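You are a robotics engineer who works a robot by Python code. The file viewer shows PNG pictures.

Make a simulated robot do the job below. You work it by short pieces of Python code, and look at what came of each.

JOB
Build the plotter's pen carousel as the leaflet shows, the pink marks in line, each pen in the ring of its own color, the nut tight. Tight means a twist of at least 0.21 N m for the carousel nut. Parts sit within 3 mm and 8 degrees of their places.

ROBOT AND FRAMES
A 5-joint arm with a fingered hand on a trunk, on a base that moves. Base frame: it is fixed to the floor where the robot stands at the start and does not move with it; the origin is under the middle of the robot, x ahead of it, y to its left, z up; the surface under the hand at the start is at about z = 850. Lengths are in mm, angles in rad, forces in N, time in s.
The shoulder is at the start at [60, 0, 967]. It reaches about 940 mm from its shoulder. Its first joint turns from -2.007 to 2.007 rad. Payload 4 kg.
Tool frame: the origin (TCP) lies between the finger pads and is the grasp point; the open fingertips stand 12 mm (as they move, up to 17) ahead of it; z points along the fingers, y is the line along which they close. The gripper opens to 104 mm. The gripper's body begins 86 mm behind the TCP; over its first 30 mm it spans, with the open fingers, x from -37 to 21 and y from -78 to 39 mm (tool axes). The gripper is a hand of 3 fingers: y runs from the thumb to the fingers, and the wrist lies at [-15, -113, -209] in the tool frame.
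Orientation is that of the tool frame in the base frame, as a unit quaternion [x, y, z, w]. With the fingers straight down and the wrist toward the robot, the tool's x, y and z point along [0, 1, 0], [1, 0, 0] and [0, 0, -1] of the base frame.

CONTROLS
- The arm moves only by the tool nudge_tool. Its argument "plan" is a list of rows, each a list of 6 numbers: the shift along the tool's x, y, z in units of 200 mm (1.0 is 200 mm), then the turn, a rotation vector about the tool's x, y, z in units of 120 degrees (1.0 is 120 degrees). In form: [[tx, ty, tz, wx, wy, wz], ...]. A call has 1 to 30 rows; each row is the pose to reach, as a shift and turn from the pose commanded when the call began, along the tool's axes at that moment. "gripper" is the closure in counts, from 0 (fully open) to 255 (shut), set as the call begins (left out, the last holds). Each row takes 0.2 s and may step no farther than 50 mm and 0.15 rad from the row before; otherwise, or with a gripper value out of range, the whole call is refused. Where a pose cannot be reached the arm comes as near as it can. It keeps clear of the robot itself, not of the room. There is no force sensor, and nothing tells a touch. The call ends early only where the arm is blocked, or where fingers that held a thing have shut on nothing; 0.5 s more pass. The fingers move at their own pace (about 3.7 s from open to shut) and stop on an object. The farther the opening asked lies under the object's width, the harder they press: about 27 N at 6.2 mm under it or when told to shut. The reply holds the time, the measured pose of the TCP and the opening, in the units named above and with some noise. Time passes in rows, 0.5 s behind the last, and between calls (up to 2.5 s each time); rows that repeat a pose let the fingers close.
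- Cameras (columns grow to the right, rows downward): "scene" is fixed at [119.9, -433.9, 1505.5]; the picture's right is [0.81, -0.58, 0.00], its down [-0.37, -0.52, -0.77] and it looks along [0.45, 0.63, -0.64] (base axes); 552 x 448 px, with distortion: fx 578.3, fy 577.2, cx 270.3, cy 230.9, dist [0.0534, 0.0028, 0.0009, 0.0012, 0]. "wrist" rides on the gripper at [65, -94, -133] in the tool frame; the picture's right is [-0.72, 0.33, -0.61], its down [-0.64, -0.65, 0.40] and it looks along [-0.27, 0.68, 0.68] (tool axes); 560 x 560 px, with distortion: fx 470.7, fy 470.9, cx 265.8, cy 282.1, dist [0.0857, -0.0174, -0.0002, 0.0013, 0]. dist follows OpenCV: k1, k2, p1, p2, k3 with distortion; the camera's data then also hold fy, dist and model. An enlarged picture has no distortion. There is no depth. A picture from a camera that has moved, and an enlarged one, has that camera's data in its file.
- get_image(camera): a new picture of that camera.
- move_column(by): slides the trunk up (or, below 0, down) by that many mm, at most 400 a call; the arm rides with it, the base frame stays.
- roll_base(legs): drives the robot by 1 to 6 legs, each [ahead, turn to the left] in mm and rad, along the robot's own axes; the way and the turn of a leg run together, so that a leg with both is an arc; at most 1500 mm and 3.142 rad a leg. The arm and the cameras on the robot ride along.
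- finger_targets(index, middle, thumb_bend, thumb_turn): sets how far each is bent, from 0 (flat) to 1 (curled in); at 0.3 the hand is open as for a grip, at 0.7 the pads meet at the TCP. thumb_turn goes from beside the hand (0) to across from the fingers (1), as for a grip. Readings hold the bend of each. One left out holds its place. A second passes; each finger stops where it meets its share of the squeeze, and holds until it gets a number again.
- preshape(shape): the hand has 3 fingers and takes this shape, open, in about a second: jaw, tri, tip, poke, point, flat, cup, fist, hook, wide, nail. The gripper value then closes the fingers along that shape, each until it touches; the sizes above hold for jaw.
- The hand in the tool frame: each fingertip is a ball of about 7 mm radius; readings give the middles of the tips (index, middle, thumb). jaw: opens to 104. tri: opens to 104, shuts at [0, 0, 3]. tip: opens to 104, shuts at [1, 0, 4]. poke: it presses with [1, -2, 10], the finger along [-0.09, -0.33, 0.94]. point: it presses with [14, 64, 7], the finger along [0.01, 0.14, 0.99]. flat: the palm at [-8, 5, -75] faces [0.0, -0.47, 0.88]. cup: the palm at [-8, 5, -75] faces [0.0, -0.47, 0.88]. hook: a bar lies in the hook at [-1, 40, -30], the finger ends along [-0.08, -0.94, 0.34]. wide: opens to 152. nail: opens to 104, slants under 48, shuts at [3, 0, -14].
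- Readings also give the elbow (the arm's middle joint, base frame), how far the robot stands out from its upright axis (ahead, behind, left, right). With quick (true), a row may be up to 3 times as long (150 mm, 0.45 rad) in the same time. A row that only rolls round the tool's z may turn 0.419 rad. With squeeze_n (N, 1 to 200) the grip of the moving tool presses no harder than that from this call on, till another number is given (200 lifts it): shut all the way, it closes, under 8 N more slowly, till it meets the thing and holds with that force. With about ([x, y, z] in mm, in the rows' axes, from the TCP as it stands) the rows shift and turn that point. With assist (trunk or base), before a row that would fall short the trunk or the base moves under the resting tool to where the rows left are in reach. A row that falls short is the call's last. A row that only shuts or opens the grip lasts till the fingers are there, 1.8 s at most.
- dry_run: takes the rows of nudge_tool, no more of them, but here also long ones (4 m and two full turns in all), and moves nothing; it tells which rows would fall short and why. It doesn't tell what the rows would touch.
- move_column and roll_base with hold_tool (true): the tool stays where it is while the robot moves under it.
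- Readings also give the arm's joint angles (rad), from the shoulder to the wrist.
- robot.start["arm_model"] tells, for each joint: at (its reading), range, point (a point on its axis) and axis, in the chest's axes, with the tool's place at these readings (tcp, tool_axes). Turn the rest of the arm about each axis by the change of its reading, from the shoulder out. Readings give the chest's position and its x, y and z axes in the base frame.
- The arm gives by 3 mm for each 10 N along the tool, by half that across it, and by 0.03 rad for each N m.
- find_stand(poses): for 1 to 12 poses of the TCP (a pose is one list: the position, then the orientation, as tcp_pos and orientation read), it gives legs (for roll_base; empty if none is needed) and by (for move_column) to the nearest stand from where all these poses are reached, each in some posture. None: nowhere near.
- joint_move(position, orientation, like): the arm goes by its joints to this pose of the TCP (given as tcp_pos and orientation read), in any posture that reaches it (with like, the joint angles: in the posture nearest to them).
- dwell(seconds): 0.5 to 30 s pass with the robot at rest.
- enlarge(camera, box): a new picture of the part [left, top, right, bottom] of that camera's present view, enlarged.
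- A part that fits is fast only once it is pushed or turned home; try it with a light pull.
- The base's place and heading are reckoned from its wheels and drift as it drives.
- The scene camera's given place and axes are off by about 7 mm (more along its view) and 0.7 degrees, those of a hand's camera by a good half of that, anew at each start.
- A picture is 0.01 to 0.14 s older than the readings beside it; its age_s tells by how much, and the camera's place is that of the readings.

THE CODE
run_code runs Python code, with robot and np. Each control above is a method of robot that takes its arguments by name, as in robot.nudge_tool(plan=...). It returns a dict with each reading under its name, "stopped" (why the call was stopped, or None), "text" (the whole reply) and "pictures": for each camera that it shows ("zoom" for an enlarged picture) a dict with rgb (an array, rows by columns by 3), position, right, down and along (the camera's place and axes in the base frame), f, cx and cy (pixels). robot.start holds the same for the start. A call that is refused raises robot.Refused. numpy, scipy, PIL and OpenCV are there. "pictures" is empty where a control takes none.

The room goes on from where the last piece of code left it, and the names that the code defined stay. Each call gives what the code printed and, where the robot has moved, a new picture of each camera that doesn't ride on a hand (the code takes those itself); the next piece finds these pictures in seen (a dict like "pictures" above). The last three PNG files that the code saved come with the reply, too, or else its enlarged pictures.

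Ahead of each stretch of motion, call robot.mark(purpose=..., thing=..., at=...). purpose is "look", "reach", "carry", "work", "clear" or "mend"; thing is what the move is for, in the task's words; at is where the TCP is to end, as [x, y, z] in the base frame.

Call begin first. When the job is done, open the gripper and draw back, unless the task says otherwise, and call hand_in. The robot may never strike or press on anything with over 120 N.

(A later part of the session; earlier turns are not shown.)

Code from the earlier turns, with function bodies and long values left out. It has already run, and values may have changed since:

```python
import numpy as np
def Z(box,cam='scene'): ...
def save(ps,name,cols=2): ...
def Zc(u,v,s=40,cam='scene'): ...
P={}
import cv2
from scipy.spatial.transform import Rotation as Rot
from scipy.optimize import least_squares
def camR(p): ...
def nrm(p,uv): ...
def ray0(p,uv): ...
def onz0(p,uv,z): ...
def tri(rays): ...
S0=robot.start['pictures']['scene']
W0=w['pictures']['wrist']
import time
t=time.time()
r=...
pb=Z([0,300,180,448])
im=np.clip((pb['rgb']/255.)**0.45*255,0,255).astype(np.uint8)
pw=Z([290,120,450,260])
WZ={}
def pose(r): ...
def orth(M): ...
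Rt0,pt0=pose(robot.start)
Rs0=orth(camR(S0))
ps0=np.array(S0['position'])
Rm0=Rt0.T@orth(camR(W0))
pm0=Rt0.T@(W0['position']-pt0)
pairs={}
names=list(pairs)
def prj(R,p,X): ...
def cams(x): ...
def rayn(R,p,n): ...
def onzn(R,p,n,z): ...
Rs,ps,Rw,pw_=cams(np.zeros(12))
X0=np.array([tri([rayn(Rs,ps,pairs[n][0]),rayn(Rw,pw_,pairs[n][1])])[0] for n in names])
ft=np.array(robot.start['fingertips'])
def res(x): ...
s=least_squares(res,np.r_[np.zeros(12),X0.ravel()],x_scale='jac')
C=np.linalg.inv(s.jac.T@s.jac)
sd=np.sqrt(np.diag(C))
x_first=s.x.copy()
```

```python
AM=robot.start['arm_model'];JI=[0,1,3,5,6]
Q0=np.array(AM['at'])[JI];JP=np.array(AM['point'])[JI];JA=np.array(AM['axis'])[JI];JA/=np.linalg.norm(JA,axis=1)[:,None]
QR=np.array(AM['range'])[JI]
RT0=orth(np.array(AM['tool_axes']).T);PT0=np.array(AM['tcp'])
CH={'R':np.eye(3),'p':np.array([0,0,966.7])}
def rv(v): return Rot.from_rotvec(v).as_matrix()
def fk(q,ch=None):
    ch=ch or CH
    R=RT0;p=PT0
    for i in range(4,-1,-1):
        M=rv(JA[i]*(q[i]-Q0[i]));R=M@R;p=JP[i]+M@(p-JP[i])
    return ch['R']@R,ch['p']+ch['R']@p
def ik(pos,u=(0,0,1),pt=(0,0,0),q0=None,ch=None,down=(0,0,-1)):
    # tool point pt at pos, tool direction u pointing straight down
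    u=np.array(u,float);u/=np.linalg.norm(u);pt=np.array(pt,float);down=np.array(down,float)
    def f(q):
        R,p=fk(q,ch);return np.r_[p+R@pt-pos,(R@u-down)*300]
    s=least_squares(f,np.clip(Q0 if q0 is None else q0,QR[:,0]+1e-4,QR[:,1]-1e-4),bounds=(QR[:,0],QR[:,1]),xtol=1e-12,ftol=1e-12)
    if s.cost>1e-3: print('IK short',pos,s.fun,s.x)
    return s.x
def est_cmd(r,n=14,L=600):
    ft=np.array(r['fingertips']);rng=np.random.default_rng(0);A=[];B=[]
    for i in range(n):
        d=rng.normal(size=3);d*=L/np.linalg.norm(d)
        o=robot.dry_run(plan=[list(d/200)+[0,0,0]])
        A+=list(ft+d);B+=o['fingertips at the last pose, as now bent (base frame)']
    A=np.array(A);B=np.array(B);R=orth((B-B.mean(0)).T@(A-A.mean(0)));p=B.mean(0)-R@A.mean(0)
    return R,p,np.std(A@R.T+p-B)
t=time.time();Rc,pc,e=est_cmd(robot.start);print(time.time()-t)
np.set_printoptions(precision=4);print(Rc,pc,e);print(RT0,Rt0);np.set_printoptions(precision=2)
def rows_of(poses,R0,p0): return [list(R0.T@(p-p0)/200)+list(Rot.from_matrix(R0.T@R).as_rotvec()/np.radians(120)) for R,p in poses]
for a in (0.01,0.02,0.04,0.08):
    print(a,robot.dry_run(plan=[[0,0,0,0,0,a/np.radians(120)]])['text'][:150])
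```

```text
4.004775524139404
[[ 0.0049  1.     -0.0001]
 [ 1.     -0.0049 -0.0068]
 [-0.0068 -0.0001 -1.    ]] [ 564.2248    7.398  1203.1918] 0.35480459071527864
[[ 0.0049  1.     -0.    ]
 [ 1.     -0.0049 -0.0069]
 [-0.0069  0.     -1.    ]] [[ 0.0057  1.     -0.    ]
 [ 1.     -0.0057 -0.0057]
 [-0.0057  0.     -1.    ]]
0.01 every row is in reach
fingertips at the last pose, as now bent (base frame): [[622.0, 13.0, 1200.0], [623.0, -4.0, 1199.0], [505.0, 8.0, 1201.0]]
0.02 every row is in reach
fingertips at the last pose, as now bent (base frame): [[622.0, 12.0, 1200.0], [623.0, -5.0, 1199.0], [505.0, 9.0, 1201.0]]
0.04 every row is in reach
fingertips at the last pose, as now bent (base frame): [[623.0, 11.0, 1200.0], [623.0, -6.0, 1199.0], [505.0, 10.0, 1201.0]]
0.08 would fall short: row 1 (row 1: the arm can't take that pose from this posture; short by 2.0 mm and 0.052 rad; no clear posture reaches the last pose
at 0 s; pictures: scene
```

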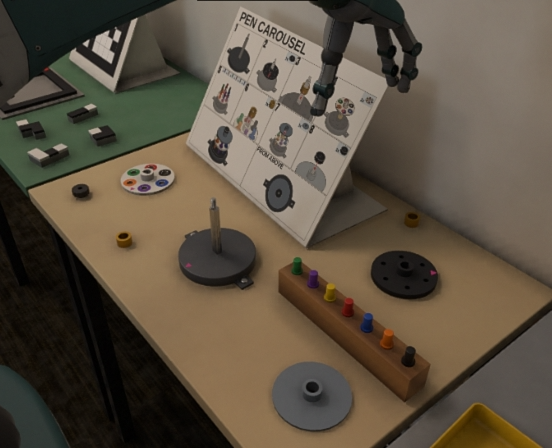

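```python
CH['p']=np.array([0,0,967.0])
ST={'q':Q0.copy(),'R':RT0.copy(),'p':PT0+CH['p'],'r':robot.start,'stand':0}
LOG=[]
def show(r):
    R,p=pose(r);q=np.array(r['joint angles'])[JI]
    print('t',r['clock'],'stop',r['stopped'],'tcp',p,'err',p-ST['p'],'rot',np.degrees(Rot.from_matrix(R@ST['R'].T).as_rotvec()),'dq(mrad)',((q-ST['q'])*1000).round(0),'open',r['opening'],'bend',r['bend'],'tips',r['fingertips'],'chest',r['chest position'])
def runq(qs,dry=True,**kw):
    poses=[fk(q) for q in qs];rows=rows_of(poses,ST['R'],ST['p'])
    if dry:
        o=robot.dry_run(plan=rows)
        if 'every row' not in o['text']: raise RuntimeError(o['text'])
    r=robot.nudge_tool(plan=rows,**kw)
    ST.update(q=np.array(qs[-1]),R=poses[-1][0],p=poses[-1][1],r=r);LOG.append((dict(ST),dict(CH)))
    show(r);return r
def cur_u(): return ST['R'].T@np.array([0,0,-1.])
def dense(wps,u1=None,pt=(0,0,0),rad=25):
    # rounded polyline of tool point pt through wps, u blended along it
    pts=[ST['p']+ST['R']@np.array(pt,float)]+[np.array(w_,float) for w_ in wps];o=[pts[0]]
    for i in range(1,len(pts)-1):
        a,b,c=pts[i-1:i+2];l1=np.linalg.norm(a-b);l2=np.linalg.norm(c-b);k=min(rad,l1/2,l2/2)
        a=b+(a-b)*k/l1;c=b+(c-b)*k/l2
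        o+=[(1-t)**2*a+2*t*(1-t)*b+t*t*c for t in np.linspace(0,1,9)]
    o.append(pts[-1]);o=np.array(o);s=np.r_[0,np.cumsum(np.linalg.norm(np.diff(o,axis=0),axis=1))]
    return o,s
def prof(L,v,v0,v1,acc=10):
    s=np.linspace(0,L,400);vv=np.minimum(v,np.minimum(np.sqrt(v0**2+2*acc*s),np.sqrt(v1**2+2*acc*(L-s))))
    t=np.r_[0,np.cumsum(np.diff(s)/((vv[1:]+vv[:-1])/2))];n=max(1,int(np.ceil(t[-1]-1e-6)))
    return np.interp(np.arange(1,n+1)/n*t[-1],t,s)
def path(wps,u=None,pt=(0,0,0),v=35,v0=5,v1=4,rad=25,uspan=(0,1)):
    o,s=dense(wps,pt=pt,rad=rad);u0=cur_u();u=u0 if u is None else np.array(u,float);q=ST['q'];qs=[]
    for t in prof(max(s[-1],1e-3),v,v0,v1):
        f=np.clip((t/max(s[-1],1e-3)-uspan[0])/(uspan[1]-uspan[0]),0,1)
        q=ik(np.array([np.interp(t,s,o[:,k]) for k in range(3)]),u0*(1-f)+u*f,pt,q);qs.append(q)
    return qs
def ulean(deg): a=np.radians(deg);return np.array([np.sin(a),0,np.cos(a)])
for d in (-7.2,7.2): print(d,ik([701,1,870],ulean(d)))
VIEWS={'S':dict(kind='scene'),'w0':dict(kind='wrist',r=robot.start,cam=W0,st=dict(ST),ch=dict(CH))}
def view(name):
    p=robot.get_image(camera='wrist')['pictures']['wrist']
    VIEWS[name]=dict(kind='wrist',r=ST['r'],cam=p,st=dict(ST),ch=dict(CH))
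    R,t=pose(ST['r']);print('mount',R.T@(p['position']-t),np.degrees(Rot.from_matrix(R.T@orth(camR(p))@Rm0.T).as_rotvec()))
    return p
UB=ulean(-7.2) if ik([701,1,870],ulean(-7.2))[4]>0 else ulean(7.2)
robot.mark(purpose='reach',thing='black disc',at=[701,1,869])
r=runq(path([[650,3,1040]],u=UB),gripper=140)
print(r['text'],r['pictures'].keys())
save([view('w1')],'a.png',1)
```

```text
-7.2 [0.03 0.54 1.62 0.33 0.21]
7.2 [ 0.01  0.54  1.59  0.35 -0.21]
t 2.1 stop None tcp [ 649.     4.4 1039.8] err [-1.   1.4 -0.2] rot [ 0.05 -0.03  0.05] dq(mrad) [-2. -3.  4. -2.  1.] open 47.7 bend [0.52, 0.52, 0.5, 1.0] tips [[5.8, 30.0, 4.1], [-11.7, 31.1, 4.4], [-0.1, -30.5, 3.5]] chest [1.2, 0.6, 966.1]
clock: 2.1
tcp_pos: [649.0, 4.4, 1039.8]
orientation: [0.771, 0.633, 0.049, -0.04]
opening: 47.7
shape: jaw
bend: [0.52, 0.52, 0.5, 1.0]
fingertips: [[5.8, 30.0, 4.1], [-11.7, 31.1, 4.4], [-0.1, -30.5, 3.5]]
joint angles: [0.03, 0.237, 0.0, 1.559, 0.0, 0.689, 0.208]
elbow: [176.6, -1.9, 1289.1]
joints allow a turn about the tool's z of: [0.0, 0.0]
trunk travel left (down, up): [-480.0, 510.0]
robot x, y, heading: [-0.6, 1.2, -0.004]
stands out: [713.0, 286.0, 326.0, 326.0]
chest position: [1.2, 0.6, 966.1]
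chest axes: [[1.0, 0.0, 0.0], [0.0, 1.0, -0.0001], [0.0, 0.0001, 1.0]] dict_keys([])
mount [  64.77  -93.53 -131.1 ] [0.   0.17 0.08]
at 2 s; pictures: scene, a.png
```

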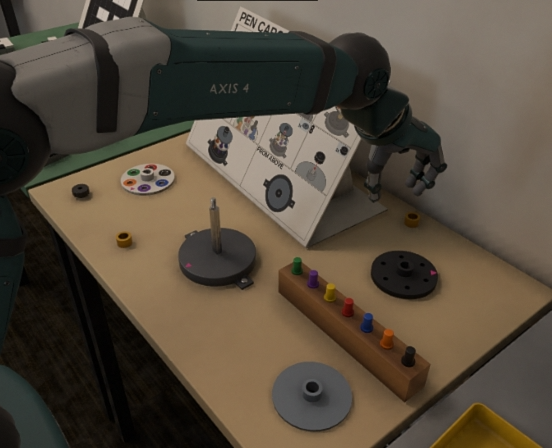

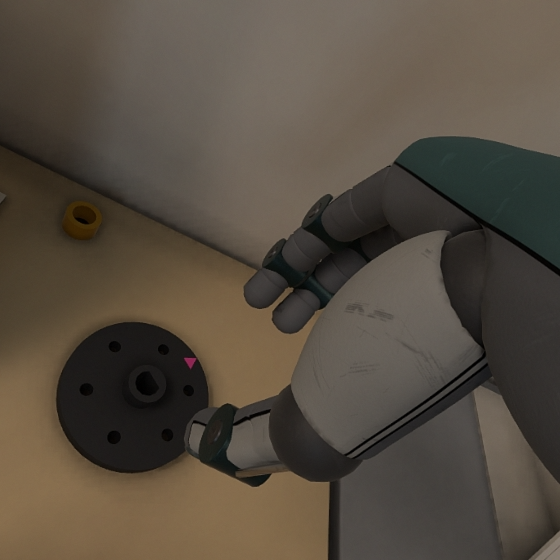

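```python
from scipy.ndimage import map_coordinates,gaussian_filter
PAR={};PRI={}
def par(n,v,sd=None,mean=None):
    PAR[n]=np.atleast_1d(np.array(v,float))
    if sd is not None: PRI[n]=(PAR[n].copy() if mean is None else np.zeros_like(PAR[n])+mean,np.array(sd,float))
par('S',x_first[:6],[.008]*3+[6]*3,0);par('M',x_first[6:12],[.005]*3+[4]*3,0)
def standT(k,A):
    if k==0: return np.eye(3),np.zeros(3)
    s=A['stand%d'%k];return rv([0,0,s[2]]),np.array([s[0],s[1],0])
def toolmeas(v):
    V=VIEWS[v]
    if 'T' not in V:
        R1,p1=pose(V['r']);R2,p2=V['st']['R'],V['st']['p'];R3=orth(camR(V['cam']))@RMG.T;p3=V['cam']['position']-R3@PMG
        V['T']=(orth(R1+0.5*R2+R3),(p1+0.5*p2+p3)/2.5)
    return V['T']
def upd_given():
    global RMG,PMG
    L=[V for V in VIEWS.values() if V['kind']=='wrist']
    RMG=orth(sum(pose(V['r'])[0].T@orth(camR(V['cam'])) for V in L));PMG=np.mean([pose(V['r'])[0].T@(V['cam']['position']-pose(V['r'])[1]) for V in L],0)
    for V in L: V.pop('T',None)
def toolT(v,A=None):
    A=A or PAR
    if 'd_'+v not in PAR: par('d_'+v,np.zeros(6),[.0015]*3+[.5]*3)
    R,p=toolmeas(v);d=A.get('d_'+v,np.zeros(6));Rb,pb=standT(VIEWS[v]['st']['stand'],A)
    return Rb@rv(d[:3])@R,Rb@(p+d[3:])+pb
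def camT(v,A=None):
    A=A or PAR
    if v=='S': return rv(A['S'][:3])@Rs0,ps0+A['S'][3:]
    R,p=toolT(v,A);return R@rv(A['M'][:3])@Rm0,p+R@(pm0+A['M'][3:])
def topix(pic,n):
    n=np.atleast_2d(n);d=pic.get('dist',np.zeros(5));x,y=n[:,0],n[:,1];r2=x*x+y*y;k=1+d[0]*r2+d[1]*r2*r2
    return np.c_[(x*k+2*d[2]*x*y+d[3]*(r2+2*x*x))*pic['f']+pic['cx'],(y*k+d[2]*(r2+2*y*y)+2*d[3]*x*y)*pic.get('fy',pic['f'])+pic['cy']]
def pix(pic,X): return topix(pic,prj(*camT(pic['v']),np.array(X,float)))
def look(v,X,half):
    # enlarged picture about world point X, half-width in mm
    ref=dict(S0 if v=='S' else W0,v=v);uv=pix(ref,X)[0];R,p=camT(v);s=half*ref['f']/((np.array(X)-p)@R[:,2])
    H,W_=ref['rgb'].shape[:2];sy=s*H/W_;s=min(s,W_/2);sy=min(sy,H/2);u=np.clip(uv[0],s,W_-s);w_=np.clip(uv[1],sy,H-sy)
    z=Z([u-s,w_-sy,u+s,w_+sy],'scene' if v=='S' else 'wrist');z['v']=v;return z
for k in P:P[k]['v']='S'
for k in WZ:WZ[k]['v']='w0'
S0['v']='S';W0['v']='w0'
I3=np.eye(3)
def cpts(c,th): C,R,r=c;return C+r*(np.outer(np.cos(th),R[:,0])+np.outer(np.sin(th),R[:,1]))
def ballc(X,r,v,A=None):
    R,p=camT(v,A);d=X-p;L=np.linalg.norm(d);d=d/L;a=np.cross(d,R[:,1]);a/=np.linalg.norm(a)
    return X-d*r*r/L,np.stack([a,np.cross(d,a),d],1),r*np.sqrt(1-r*r/L/L)
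OBS=[]
def gam(rgb,g=0.55): return (rgb/255.)**g*255
def edges(pic,c,w=6,arc=None,n=60,thr=1.2,shift=0):
    im=gaussian_filter(gam(pic['rgb']),(0.9,0.9,0));th=np.linspace(0,2*np.pi,n,endpoint=False)
    if arc is not None:
        d=c[1].T@(camT(pic['v'])[1]-c[0]);a0=np.arctan2(d[1],d[0]) if arc[0]!='abs' else 0
        th=a0+np.radians(np.linspace(arc[-2],arc[-1],n))
    U=pix(pic,cpts(c,th));T=pix(pic,cpts(c,th+1e-3))-U;T/=np.linalg.norm(T,axis=1)[:,None];N=np.c_[T[:,1],-T[:,0]]
    def samp(Q): return np.stack([map_coordinates(im[...,k],[Q[...,1],Q[...,0]],order=1,mode='nearest') for k in range(3)],-1)
    def grad(Q,N): return np.linalg.norm(samp(Q+N*.7)-samp(Q-N*.7),axis=-1)/1.4
    if shift:
        g=np.arange(-shift,shift+.1,1.5);D=np.stack(np.meshgrid(g,g),-1).reshape(-1,2)
        sc=np.minimum(grad(U[None]+D[:,None],N[None]),5).sum(1);U=U+D[sc.argmax()]
    o=np.arange(-w,w+.01,.25);G=grad(U[:,None]+N[:,None]*o[None,:,None],N[:,None]);G=gaussian_filter(G,(0,2));k=G.argmax(1);E=U+N*o[k][:,None]
    H,W_=im.shape[:2];ok=(G.max(1)>thr)&(k>0)&(k<len(o)-1)&(E[:,0]>2)&(E[:,1]>2)&(E[:,0]<W_-3)&(E[:,1]<H-3)
    return E[ok],th[ok]
def addc(pic,fn,tag,sig=1.5,**kw):
    global OBS
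    OBS=[o for o in OBS if not(o['tag']==tag and o['v']==pic['v'])]
    E,th=edges(pic,fn(PAR),**kw)
    if len(E)<6: print('few',tag,pic['v']);return
    pic.setdefault('marks',{})[tag]=(E,fn)
    OBS.append(dict(t='c',v=pic['v'],fn=fn,n=nrm(pic,E),th=th,sig=max(sig/pic['f'],3e-4*sig)*np.sqrt(len(E)/20),tag=tag,f=pic['f']))
def addp(pic,fn,uv,tag,sig=1.5):
    global OBS
    OBS=[o for o in OBS if not(o['tag']==tag and o['v']==pic['v'])]
    pic.setdefault('marks',{})[tag]=(np.array([uv],float),None)
    OBS.append(dict(t='p',v=pic['v'],fn=fn,n=nrm(pic,uv),sig=max(sig/pic['f'],2e-4*sig),tag=tag,f=pic['f']))
class Tr(dict):
    def __init__(s,d): super().__init__(d);s.used=set()
    def __getitem__(s,k): s.used.add(k);return super().__getitem__(k)
    def get(s,k,d=None): s.used.add(k);return super().get(k,d)
def ores(o,A):
    R,p=camT(o['v'],A)
    if o['t']=='p': return (prj(R,p,o['fn'](A))-o['n']).ravel()/o['sig']
    if o['t']=='l':
        C,ax,r=o['fn'](A);d=np.c_[o['n'],np.ones(len(o['n']))]@R.T;m=np.cross(d,ax);m/=np.linalg.norm(m,axis=1)[:,None]
        return (m@(p-C)-r*o['side'])/np.linalg.norm(C-p)/o['sig']
    c=o['fn'](A);U=prj(R,p,cpts(c,o['th']));return ((U-o['n'])*o['N']).sum(1)/o['sig']
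def relin(o):
    if o['t']!='c':return
    R,p=camT(o['v']);c=o['fn'](PAR)
    for i in range(3):
        U=prj(R,p,cpts(c,o['th']));T=(prj(R,p,cpts(c,o['th']+1e-4))-U)/1e-4
        if i<2 and 'N' in o: o['th']=o['th']+np.clip(((o['n']-U)*T).sum(1)/(T*T).sum(1),-.1,.1)
    T/=np.linalg.norm(T,axis=1)[:,None];o['N']=np.c_[T[:,1],-T[:,0]]
SD={}
def solve(it=6,free=None,pr=True):
    for v in VIEWS:
        if v!='S':toolT(v)
    keys=[k for k in PAR if free is None or k in free];off={};n=0
    for k in keys: off[k]=n;n+=len(PAR[k])
    for o in OBS:
        if 'dep' not in o: relin(o);A=Tr(PAR);ores(o,A);o['dep']=A.used;o.pop('N',None)
    for _ in range(it):
        H=np.eye(n)*1e-9;g=np.zeros(n)
        for k in keys:
            if k in PRI:
                m,sd=PRI[k];i=np.arange(off[k],off[k]+len(m));H[i,i]+=1/sd**2;g[i]+=(PAR[k]-m)/sd**2
        for o in OBS:
            ks=[k for k in o['dep'] if k in off]
            if not ks: continue
            relin(o);r=ores(o,PAR);J=[];idx=[]
            for k in ks:
                for j in range(len(PAR[k])):
                    A=dict(PAR);A[k]=PAR[k].copy();A[k][j]+=1e-5;J.append((ores(o,A)-r)/1e-5);idx.append(off[k]+j)
            J=np.array(J).T;px=r*o['sig']*o['f'];c=max(1.0,1.5*np.median(abs(px))) if o['t']!='p' else max(4,2*o['sig']*o['f'])*(1 if _>1 else 100)
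            w_=1/(1+(px/c)**2);H[np.ix_(idx,idx)]+=J.T@(J*w_[:,None]);g[idx]+=J.T@(w_*r);o['e']=np.median(abs(px))
        dx=-np.linalg.solve(H,g)
        for k in keys: PAR[k]=PAR[k]+dx[off[k]:off[k]+len(PAR[k])]
    sd=np.sqrt(np.diag(np.linalg.inv(H)))
    for k in keys: SD[k]=sd[off[k]:off[k]+len(PAR[k])]
    if pr: print('big:',[(o['tag'],o['v'],round(float(o['e']),1)) for o in OBS if o.get('e',0)>1.5 and any(k in off for k in o['dep'])])
def pp(*ks):
    for k in ks: print(k,np.round(PAR[k],4).tolist(),'+-',np.round(SD.get(k,0),3).tolist())
def over(pic,fns=(),pts=(),g=0.6):
    im=np.ascontiguousarray(gam(pic['rgb'],g).astype(np.uint8))
    for E,fn in pic.get('marks',{}).values():
        for e in E: cv2.circle(im,(int(round(e[0])),int(round(e[1]))),1,(0,255,0),-1)
    for fn in [m[1] for m in pic.get('marks',{}).values() if m[1]]+list(fns):
        c=fn(PAR) if callable(fn) else fn
        U=pix(pic,cpts(c,np.linspace(0,2*np.pi,90)));cv2.polylines(im,[np.round(U*16).astype(np.int32)],False,(255,40,40),1,cv2.LINE_AA,4)
    for X in pts:
        u=pix(pic,X)[0];cv2.drawMarker(im,(int(round(u[0])),int(round(u[1]))),(0,255,255),cv2.MARKER_CROSS,12,1)
    return im
upd_given()
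def tipf(v,i): return lambda A:(lambda T:T[1]+T[0]@(np.array(VIEWS[v]['r']['fingertips'][i])+A['tip%d'%i]))(toolT(v,A))
for i in range(3): par('tip%d'%i,[0,0,0],.5)
par('tipr',[8,8,8.5],1)
f1=look('w1',tipf('w1',0)(PAR)/2+tipf('w1',1)(PAR)/2,28);f1s=look('S',toolT('w1')[1],55)
b1=look('w1',[701,1,855],65);s1=look('w1',[815,100,855],55)
save([over(f1,[ballc(tipf('w1',i)(PAR),8,'w1') for i in range(3)]),over(f1s,[ballc(tipf('w1',i)(PAR),8,'S') for i in range(3)]),over(b1,pts=x_first[12:].reshape(-1,3)),over(s1,pts=x_first[12:].reshape(-1,3))],'a.png')
save([gam(Z([320,20,470,210])['rgb']).astype(np.uint8)],'b.png',1)
```

```text
at 2 s; pictures: a.png, b.png
```

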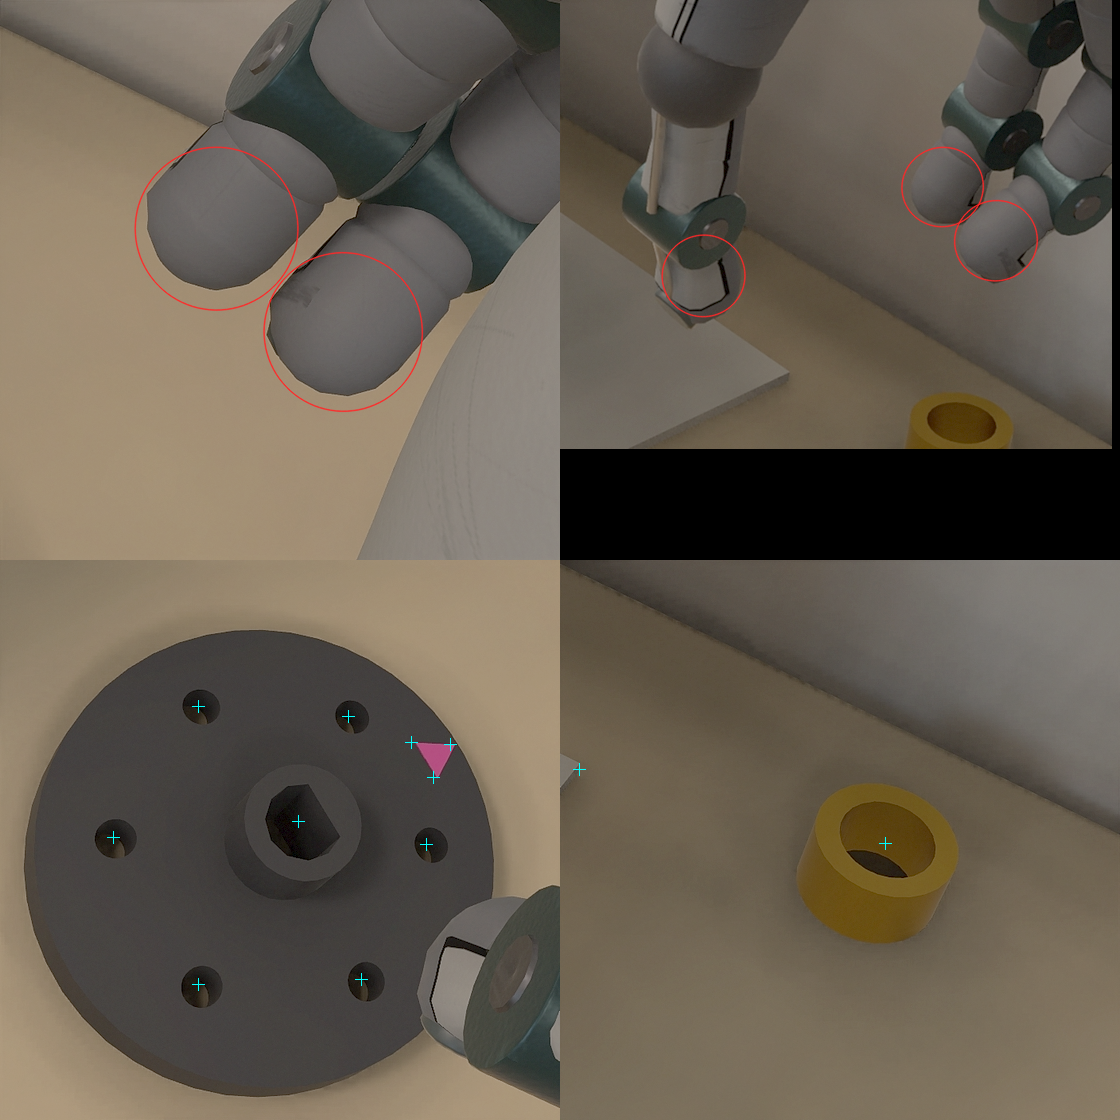

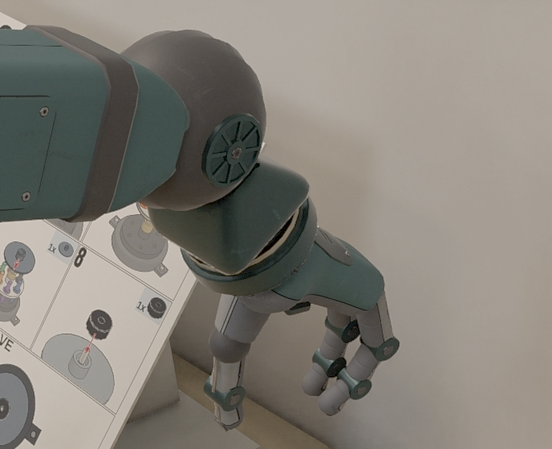

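```python
par('zt',[844],10)
par('blk',[701.4,0.9,np.radians(-38.6)],[20,20,1]);par('blkd',[36.5,4,52,10,12,24],[3,1,3,3,2,4])  # hole circle, hole r, R, thick, hub r, height
def V3(x,y,z): return np.array([x,y,z],float)
def onT(n): return lambda A:(rv([0,0,A[n][2] if len(A[n])>2 else 0]),V3(A[n][0],A[n][1],A['zt'][0]))
def loc(T,f):
    def g(A):
        R,p=T(A);x,y,z,r=f(A);return p+R@V3(x,y,z),R,r
    return g
def hole(d,i,k=1): a=np.radians(30+60*i);return lambda A:(A[d][0]*np.cos(a),A[d][0]*np.sin(a),A[d][3],A[d][k])
def add_disc(pic,T,d,tag,sh=8,rings=False,holes=range(6),hub=True,w=4,rim=True):
    for i in holes: addc(pic,loc(T,hole(d,i,6 if rings else 1)),tag+'h%d'%i,w=w,n=24,shift=sh)
    if rim:
        addc(pic,loc(T,lambda A:(0,0,A[d][3],A[d][2])),tag+'top',w=w+sh,arc=(100,260))
        addc(pic,loc(T,lambda A:(0,0,0,A[d][2])),tag+'bot',w=w+sh,arc=(-75,75))
    if hub: addc(pic,loc(T,lambda A:(0,0,A[d][5],A[d][4])),tag+'hub',w=w,shift=sh,thr=.6)
def add_sleeve(pic,T,d,tag,sh=12,w=7):
    addc(pic,loc(T,lambda A:(0,0,A[d][2],A[d][0])),tag+'o',w=w,shift=sh)
    addc(pic,loc(T,lambda A:(0,0,A[d][2],A[d][1])),tag+'i',w=w,shift=sh)
    addc(pic,loc(T,lambda A:(0,0,0,A[d][0])),tag+'b',w=w+sh,arc=(-75,75),n=30)
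par('s2',[816,92],20);par('s2d',[12,8,16],3)
for v,pic,uvs in [('w0',P['fing'],[(231,356),(311,397)]),('w0',WZ['fing'],[(165,306),(287,419)]),('w1',f1,[(215,221),(339,325)]),('w1',f1s,[(383,189),(432,245)])]:
    for i in range(2): addp(pic,tipf(v,i),uvs[i],'tip%d%s'%(i,v),sig=3 if pic['v']=='S' else 6)
for n,k1,a,k2,b in [('plate','plate',(364,254),'plate',(268,336)),('leaf','leafTR',(253,308),'leaf',(326,352)),('red','pensA',(450,338),'pens',(265,406)),('yellow','pensA',(341,253),'pens',(62,304)),('blue','pensB',(195,83),'pens',(455,502))]:
    par('X'+n,x_first[12:].reshape(-1,3)[names.index(n)],30);fn=(lambda n:lambda A:A['X'+n])(n)
    addp(P[k1],fn,a,n,sig=2);addp(WZ[k2],fn,b,n,sig=2)
for sh in (8,0):
    for pic in (P['black'],WZ['black'],b1): add_disc(pic,onT('blk'),'blkd','blk',sh)
    for pic in (P['s2'],WZ['s2'],s1): add_sleeve(pic,onT('s2'),'s2d','s2',sh)
    solve()
pp('S','M','zt','blk','blkd','s2','s2d','d_w0','d_w1','tip0','tip1')
save([over(p) for p in (P['black'],WZ['black'],b1,P['s2'],WZ['s2'],s1)],'a.png',3)
def onz(pic,uv,z): return onzn(*camT(pic['v']),nrm(pic,uv)[0],z)
zt=PAR['zt'][0]
print(onz(P['s1'],(268,189),zt+16),onz(P['white'],(271,222),zt+6),onz(P['lid'],(277,183),zt+18),onz(P['nut'],(263,203),zt+16),onz(P['base'],(271,252),zt+20))
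```

```text
big: [('tip0w0', 'S', 1.6), ('tip1w0', 'S', 3.5), ('tip1w0', 'w0', 2.8), ('tip1w1', 'w1', 3.3), ('tip1w1', 'S', 2.5), ('blkhub', 'w0', 2.5), ('blkhub', 'w1', 2.0), ('s2o', 'w1', 2.2)]
big: [('tip0w0', 'S', 1.8), ('tip1w0', 'S', 3.2), ('tip0w0', 'w0', 1.7), ('tip1w0', 'w0', 3.0), ('tip1w1', 'w1', 3.4), ('tip0w1', 'S', 1.5), ('tip1w1', 'S', 2.3), ('yellow', 'S', 1.6)]
S [0.0054, -0.0052, 0.0035, 6.957, 3.0727, -8.8443] +- [0.002, 0.001, 0.004, 2.495, 2.546, 1.837]
M [0.0021, -0.0055, 0.0049, -5.9842, -6.1782, 0.5475] +- [0.002, 0.002, 0.004, 0.769, 0.892, 0.83]
zt [848.7422] +- [1.244]
blk [700.5381, -0.3102, -0.6741] +- [0.858, 0.682, 0.004]
blkd [36.1817, 4.2575, 52.3246, 9.9947, 13.1424, 24.0825] +- [0.131, 0.025, 0.191, 0.165, 0.07, 0.22]
s2 [812.9677, 89.6214] +- [1.181, 0.916]
s2d [13.0032, 8.7355, 16.0558] +- [0.066, 0.057, 0.136]
d_w0 [-0.0, 0.0, -0.0001, -0.3559, -0.158, 0.2161] +- [0.001, 0.001, 0.001, 0.416, 0.415, 0.457]
d_w1 [-0.0003, 0.0002, -0.0002, 0.3111, 0.1413, -0.1706] +- [0.001, 0.001, 0.001, 0.42, 0.417, 0.461]
tip0 [0.2194, -0.012, -0.2365] +- [0.403, 0.426, 0.417]
tip1 [-0.1109, 0.0309, 0.2074] +- [0.404, 0.426, 0.417]
[368.92 338.34 864.74] [488.33 491.81 854.74] [437.   -91.67 866.74] [362.68 518.85 864.74] [476.09 207.17 868.74]
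at 2 s; pictures: a.png
```

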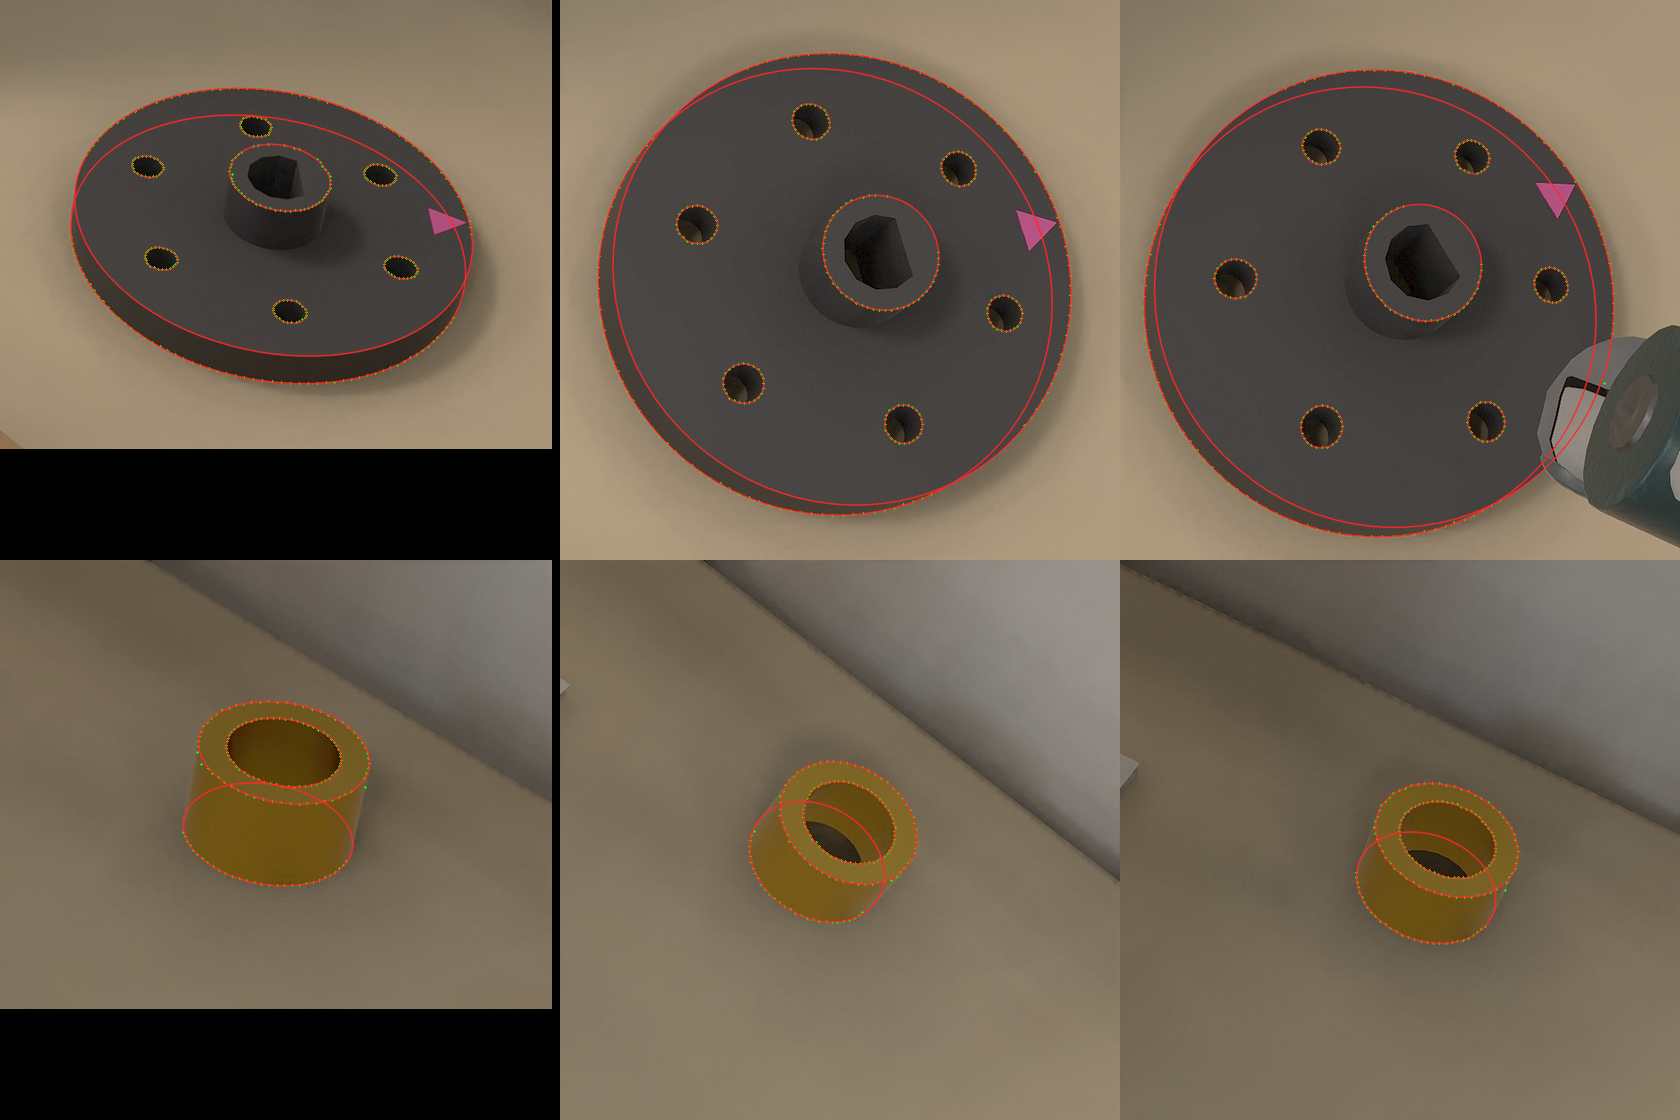

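```python
par('blkd',PAR['blkd'],[.1,1,.2,.1,.15,.15],[36,4.2,52,10,13,24])
par('s1',[368.9,338.3],20);par('s1d',[13,8.7,16],3)
par('wht',[488.3,491.8,np.radians(203)],[20,20,1]);par('whtd',[36,6.3,52,6,13,20,12.5],[.1,1,1,1,1,2,2])
par('lid',[437,-91.7],20);par('lidd',[0,8.7,52,4,13,18],2)
for sh in (10,3,0):
    add_sleeve(P['s1'],onT('s1'),'s1d','s1',sh)
    add_disc(P['white'],onT('wht'),'whtd','wht',sh,rings=True)
    add_disc(P['lid'],onT('lid'),'lidd','lid',sh,holes=[])
    addc(P['lid'],loc(onT('lid'),lambda A:(0,0,A['lidd'][5],A['lidd'][1])),'lidi',shift=sh)
    solve(free=['s1','s1d','wht','whtd','lid','lidd'],pr=False)
for i in range(6): addc(P['white'],loc(onT('wht'),hole('whtd',i,1)),'whi%d'%i,w=3,n=24)
par('base',[476,207,np.radians(183)],[20,20,1]);par('based',[62,20],5)
for sh in (10,3):
    addc(P['base'],loc(onT('base'),lambda A:(0,0,A['based'][1],A['based'][0])),'basetop',w=4+sh,arc=(100,260))
    addc(P['base'],loc(onT('base'),lambda A:(0,0,0.6,A['based'][0])),'basebot',w=4+sh,arc=(-80,20))
    solve(free=['base','based'],pr=False)
solve()
pp('S','M','zt','blk','s2','s1','s1d','wht','whtd','lid','lidd','base','based')
print(np.degrees(PAR['wht'][2]),np.degrees(PAR['blk'][2]))
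P['foot']=Zc(217,248,20);P['top']=Zc(214,207,16)
save([over(P[k]) for k in ('s1','white','lid','base','foot','top')],'a.png',3)
```

```text
big: [('tip0w0', 'S', 1.8), ('tip1w0', 'S', 3.2), ('tip0w0', 'w0', 1.9), ('tip1w0', 'w0', 3.2), ('tip1w1', 'w1', 3.4), ('tip0w1', 'S', 1.8), ('tip1w1', 'S', 2.5), ('yellow', 'S', 1.6), ('whtbot', 'S', 1.6)]
S [0.0053, -0.0052, 0.0035, 8.7453, 4.5872, -10.1207] +- [0.001, 0.001, 0.004, 1.859, 2.135, 1.316]
M [0.0021, -0.0054, 0.0047, -6.2617, -5.699, 1.0235] +- [0.002, 0.002, 0.003, 0.73, 0.762, 0.694]
zt [849.6747] +- [0.842]
blk [700.3552, -0.3131, -0.6739] +- [0.781, 0.654, 0.004]
s2 [812.404, 89.3171] +- [0.982, 0.849]
s1 [369.7558, 337.2314] +- [1.594, 1.532]
s1d [12.9876, 8.6616, 15.9615] +- [0.13, 0.127, 0.236]
wht [488.2701, 488.2637, 3.5515] +- [2.051, 1.507, 0.004]
whtd [35.974, 6.5481, 51.6312, 7.6129, 13.0933, 21.3005, 12.6456] +- [0.074, 0.079, 0.207, 0.262, 0.164, 0.299, 0.07]
lid [439.6288, -89.3659] +- [0.844, 1.068]
lidd [0.0, 8.7114, 52.0341, 0.6819, 13.0947, 14.5611] +- [2.0, 0.088, 0.244, 0.725, 0.092, 0.426]
base [477.1678, 207.3932, 3.1941] +- [1.194, 1.123, 1.0]
based [63.6608, 17.933] +- [0.392, 0.8]
203.48331294729954 -38.614369509279186
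at 2 s; pictures: a.png
```

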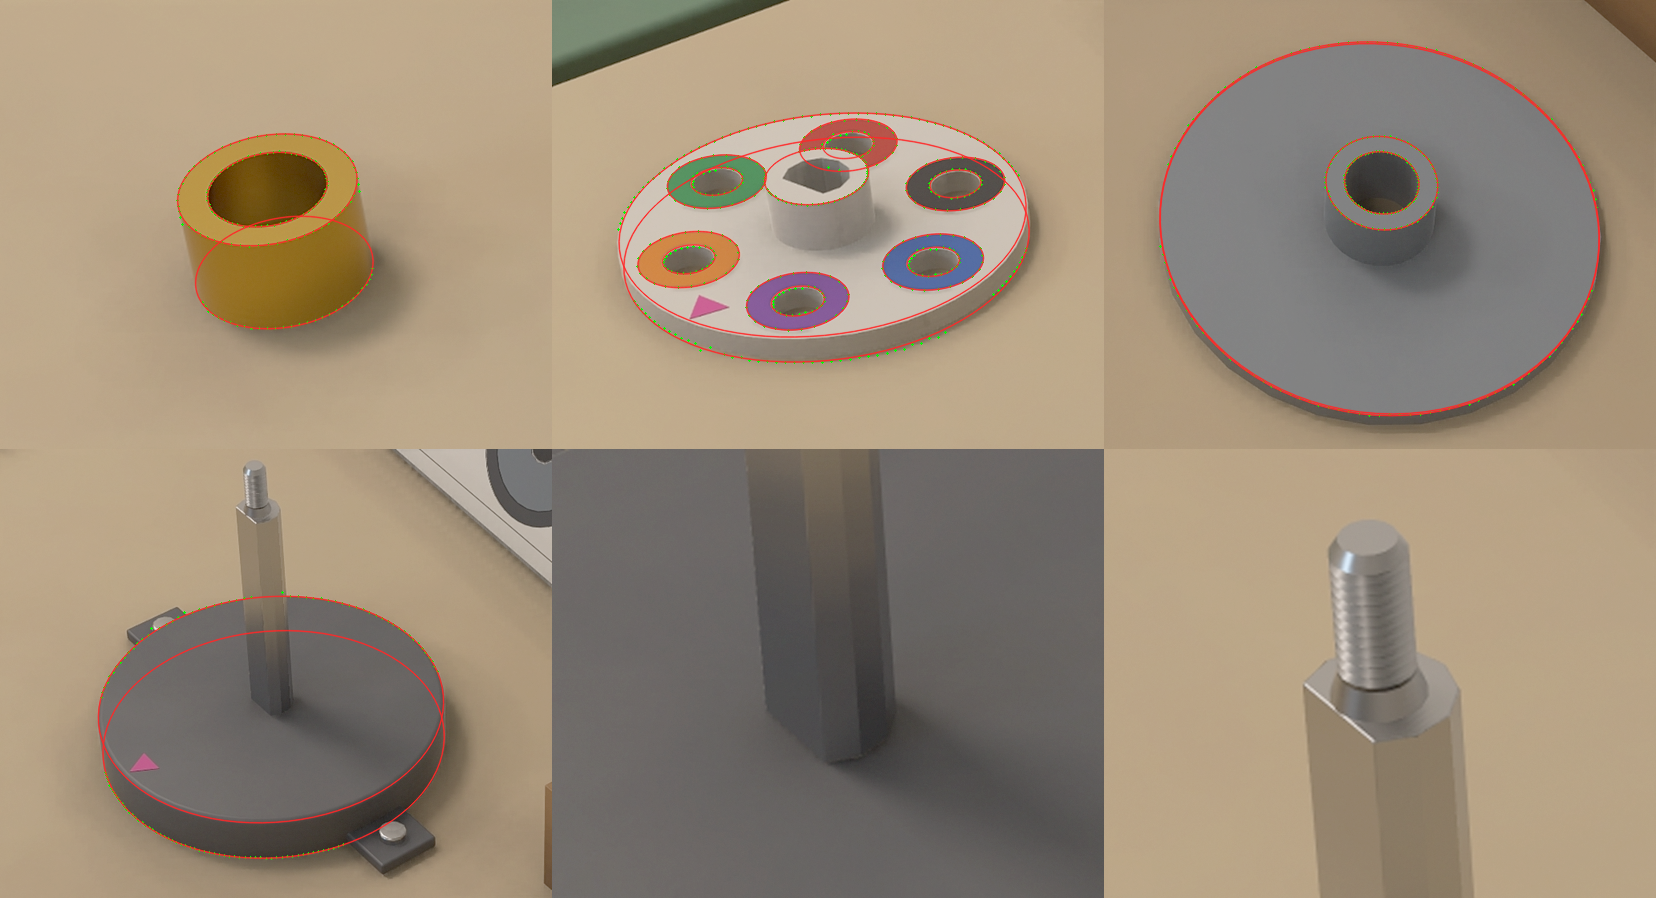

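```python
OBS=[o for o in OBS if o['tag'] not in('lidbot','whtbot')]
par('lidd',[0,8.7,52,4,13,18],[1,1,.2,.05,.2,1]);par('whtd',[36,6.5,52,6,13,20,12.5],[.1,1,.3,.05,.3,1,1]);solve(free=['lid','lidd','wht','whtd'])
addc(P['lid'],loc(onT('lid'),lambda A:(0,0,0,A['lidd'][2])),'lidbot',w=4,arc=(-60,60))
PRI['lidd'][1][3]=2;solve(free=['lid','lidd']);pp('lid','lidd','wht','whtd')
zt=PAR['zt'][0];bx,by=PAR['base'][:2]
def zon(pic,uv,xy):
    o,d=rayn(*camT(pic['v']),nrm(pic,uv)[0]);t=(np.array(xy)-o[:2])@d[:2]/(d[:2]@d[:2]);return o+d*t
print('top',zon(P['top'],(265,89),(bx,by)),'studbot',zon(P['top'],(274,215),(bx,by)))
f=[onz(P['foot'],uv,zt+18) for uv in [(214,262),(276,314),(312,308),(338,292),(345,268)]];print(np.array(f)-[bx,by,0])
zs=zon(P['top'],(273,292),f[1][:2]);print(zs,zon(P['top'],(200,237),f[0][:2]))
t=np.array([onz(P['top'],uv,zs[2]) for uv in [(200,237),(273,292),(316,286),(349,270),(356,240),(334,214),(222,214)]])-[bx,by,0];print(t,np.hypot(t[:,0],t[:,1]))
for z in (18,20):
    m=np.array([onz(P['basemark'],uv,zt+z) for uv in [(676-552,728-449),(701-552,696-449),(727-552,721-449)]])-[bx,by,0];print(m,np.degrees(np.arctan2(m.mean(0)[1],m.mean(0)[0])))
a,b=onz(P['base'],(393,381),zt+6),onz(P['base'],(164,175),zt+6);print('screws',a,b,(a+b)/2,np.degrees(np.arctan2(*(b-a)[1::-1]))+90)
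hb=look('w1',V3(*PAR['blk'][:2],zt+24),18)
pm_=look('S',[405,205,868],20)
save([over(hb,g=.4),over(P['white'],[loc(onT('wht'),lambda A:(0,0,0,52))]),over(P['lid'])],'a.png',3)
```

```text
big: []
big: []
lid [437.9592, -91.1902] +- [0.148, 0.158]
lidd [0.0, 8.665, 51.9893, 3.7364, 13.0203, 17.9357] +- [1.0, 0.086, 0.154, 0.509, 0.08, 0.304]
wht [489.1707, 490.5706, 3.5515] +- [0.068, 0.107, 0.002]
whtd [36.0278, 6.5622, 51.8981, 6.0008, 13.0984, 19.7452, 12.6788] +- [0.058, 0.078, 0.161, 0.05, 0.144, 0.184, 0.065]
Traceback (most recent call last):
  File "code13", line 9, in <module>
    print('top',zon(P['top'],(265,89),(bx,by)),'studbot',zon(P['top'],(274,215),(bx,by)))
                ~~~^^^^^^^^^^^^^^^^^^^^^^^^^^^
  File "code13", line 8, in zon
    o,d=rayn(*camT(pic['v']),nrm(pic,uv)[0]);t=(np.array(xy)-o[:2])@d[:2]/(d[:2]@d[:2]);return o+d*t
                   ~~~^^^^^
KeyError: 'v'
at 2 s; pictures: none, as the robot has not moved
```

```python
for k in P:P[k]['v']='S'
print('top',zon(P['top'],(265,89),(bx,by)),'studbot',zon(P['top'],(274,215),(bx,by)))
f=[onz(P['foot'],uv,zt+18) for uv in [(214,262),(276,314),(312,308),(338,292),(345,268)]];print(np.array(f)-[bx,by,0])
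zs=zon(P['top'],(273,292),f[1][:2]);print(zs,zon(P['top'],(200,237),f[0][:2]))
t=np.array([onz(P['top'],uv,zs[2]) for uv in [(200,237),(273,292),(316,286),(349,270),(356,240),(334,214),(222,214)]])-[bx,by,0];print(t,np.hypot(t[:,0],t[:,1]))
for z in (18,20):
    m=np.array([onz(P['basemark'],uv,zt+z) for uv in [(676-552,728-449),(701-552,696-449),(727-552,721-449)]])-[bx,by,0];print(m,np.degrees(np.arctan2(m.mean(0)[1],m.mean(0)[0])))
a,b=onz(P['base'],(393,381),zt+6),onz(P['base'],(164,175),zt+6);print('screws',a,b,(a+b)/2,np.degrees(np.arctan2(*(b-a)[1::-1]))+90)
hb=look('w1',V3(*PAR['blk'][:2],zt+24),18)
save([over(hb,g=.4),over(P['white'],[loc(onT('wht'),lambda A:(0,0,0,52))]),over(P['lid'])],'a.png',3)
```

```text
top [477.55 207.19 975.95] studbot [477.51 207.21 960.6 ]
[[ -4.91   6.16 867.67]
 [ -3.81  -6.21 867.67]
 [  0.25  -7.78 867.67]
 [  4.3   -7.12 867.67]
 [  7.28  -3.89 867.67]]
[473.43 201.14 956.57] [472.42 213.47 956.29]
[[ -4.93   5.74 956.57]
 [ -3.74  -6.25 956.57]
 [  0.23  -7.87 956.57]
 [  4.26  -7.52 956.57]
 [  7.43  -3.69 956.57]
 [  7.93   1.28 956.57]
 [ -1.16   7.76 956.57]] [7.56 7.28 7.88 8.65 8.3  8.03 7.85]
[[-61.19  -2.8  867.67]
 [-52.06   2.87 867.67]
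 [-51.46  -7.1  867.67]] -177.5561380228799
[[-62.11  -4.82 869.67]
 [-53.     0.84 869.67]
 [-52.41  -9.11 869.67]] -175.53074331707433
screws [483.12 135.43 855.67] [474.38 284.17 855.67] [478.75 209.8  855.67] 183.36166666122548
at 2 s; pictures: a.png
```

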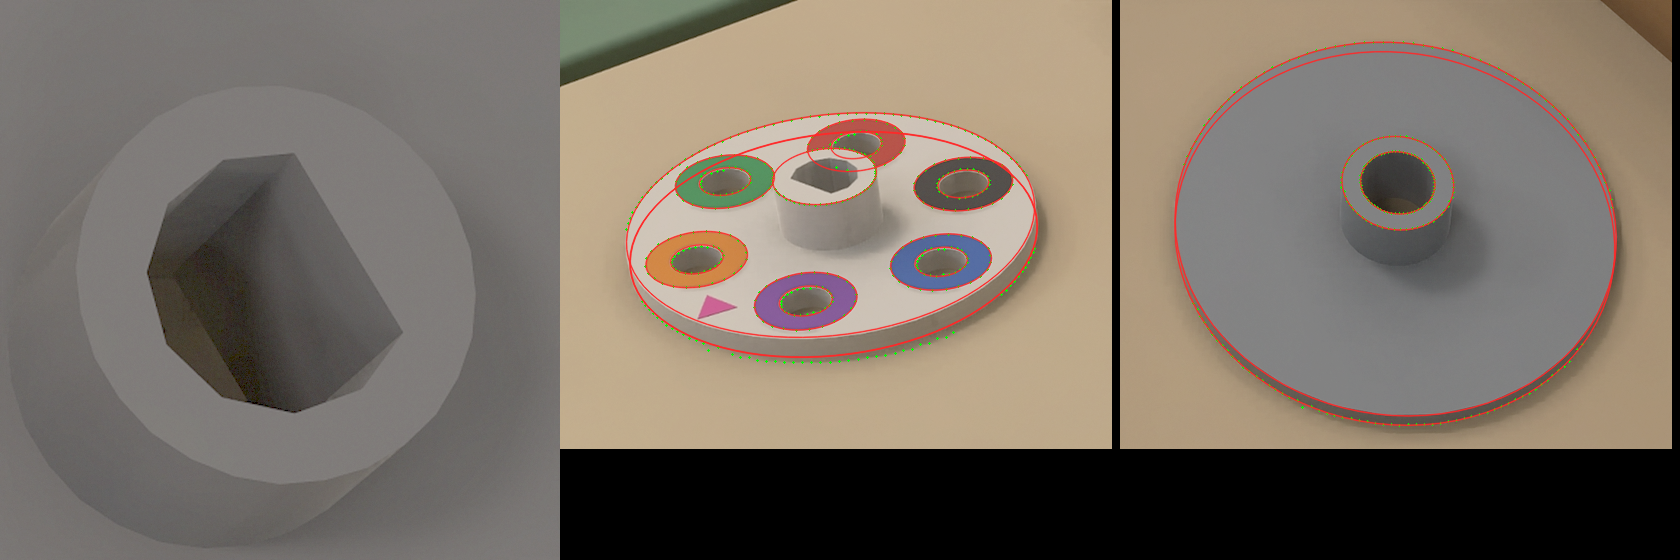

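```python
hv=np.array([onz(hb,uv,zt+24) for uv in [(294,153),(403,333),(361,388),(295,412),(223,398),(166,344),(147,273),(168,203),(223,160)]])[:,:2]-PAR['blk'][:2]
print(np.hypot(*hv.T),np.degrees(np.arctan2(hv[:,1],hv[:,0])-PAR['blk'][2]),np.linalg.norm(hv[:2].mean(0)))
par('whtd',[36,6.5,52,8,13,22,12.5],[.1,1,.3,.1,.3,1,1]);solve(free=['wht','whtd']);pp('wht','whtd')
H1={'S':look('S',toolT('w1')[1]+[0,0,35],75),'w':dict(VIEWS['w1']['cam'],v='w1')}
GP=np.array([-1.5,1,4])
r=runq(path([[700.3,-.3,925],[700.3,-.3,900]],u=UB,pt=GP,rad=20))
w2=dict(view('w2'),v='w2');upd_given()
b2=look('w2',[700,0,860],65);f2=look('w2',tipf('w2',0)(PAR)/2+tipf('w2',1)(PAR)/2,28);f2s=look('S',toolT('w2')[1]-[0,0,10],55)
add_disc(b2,onT('blk'),'blkd','blk',8);solve()
save([over(w2),over(b2),over(f2,[ballc(tipf('w2',i)(PAR),7,'w2') for i in range(3)]),over(f2s,[ballc(tipf('w2',i)(PAR),7,'S') for i in range(3)])],'a.png')
pp('S','M','zt','blk','d_w2')
```

```text
[8.62 8.76 8.66 8.62 8.68 8.63 8.55 8.59 8.56] [  51.24  -52.14  -83.57 -115.07  213.37  180.33  148.61  115.65   83.53] 5.387235188638837
big: []
wht [488.0449, 487.6962, 3.5515] +- [0.083, 0.163, 0.002]
whtd [35.9602, 6.5397, 51.7908, 7.9988, 13.0681, 21.7038, 12.6372] +- [0.058, 0.078, 0.161, 0.099, 0.144, 0.201, 0.065]
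t 3.9 stop None tcp [700.9   0.9 902.9] err [ 1.39  0.04 -1.26] rot [ 0.05 -0.02 -0.06] dq(mrad) [-0.  3. -4. -0. -1.] open 47.8 bend [0.52, 0.52, 0.5, 1.0] tips [[6.2, 30.6, 4.1], [-11.7, 31.1, 4.4], [0.0, -31.9, 3.0]] chest [1.3, 0.6, 966.1]
mount [  65.05  -92.96 -131.86] [ 0.09 -0.01 -0.06]
big: [('tip0w0', 'S', 1.7), ('tip1w0', 'S', 3.4), ('tip0w0', 'w0', 1.8), ('tip1w0', 'w0', 3.0), ('tip1w1', 'w1', 3.3), ('tip0w1', 'S', 1.6), ('tip1w1', 'S', 2.6), ('yellow', 'S', 1.5), ('blkh4', 'w2', 4.2)]
S [0.0057, -0.0044, 0.0033, 8.6886, 4.4647, -9.7241] +- [0.001, 0.001, 0.003, 1.71, 2.05, 1.235]
M [0.0039, -0.0077, 0.0042, -5.9344, -5.654, 0.6887] +- [0.002, 0.002, 0.003, 0.658, 0.726, 0.663]
zt [849.9793] +- [0.732]
blk [699.7187, -0.4938, -0.6753] +- [0.692, 0.551, 0.003]
d_w2 [-0.0017, 0.0011, 0.0026, 0.2304, -0.0353, -0.1369] +- [0.001, 0.001, 0.001, 0.355, 0.376, 0.374]
at 4 s; pictures: scene, a.png
```

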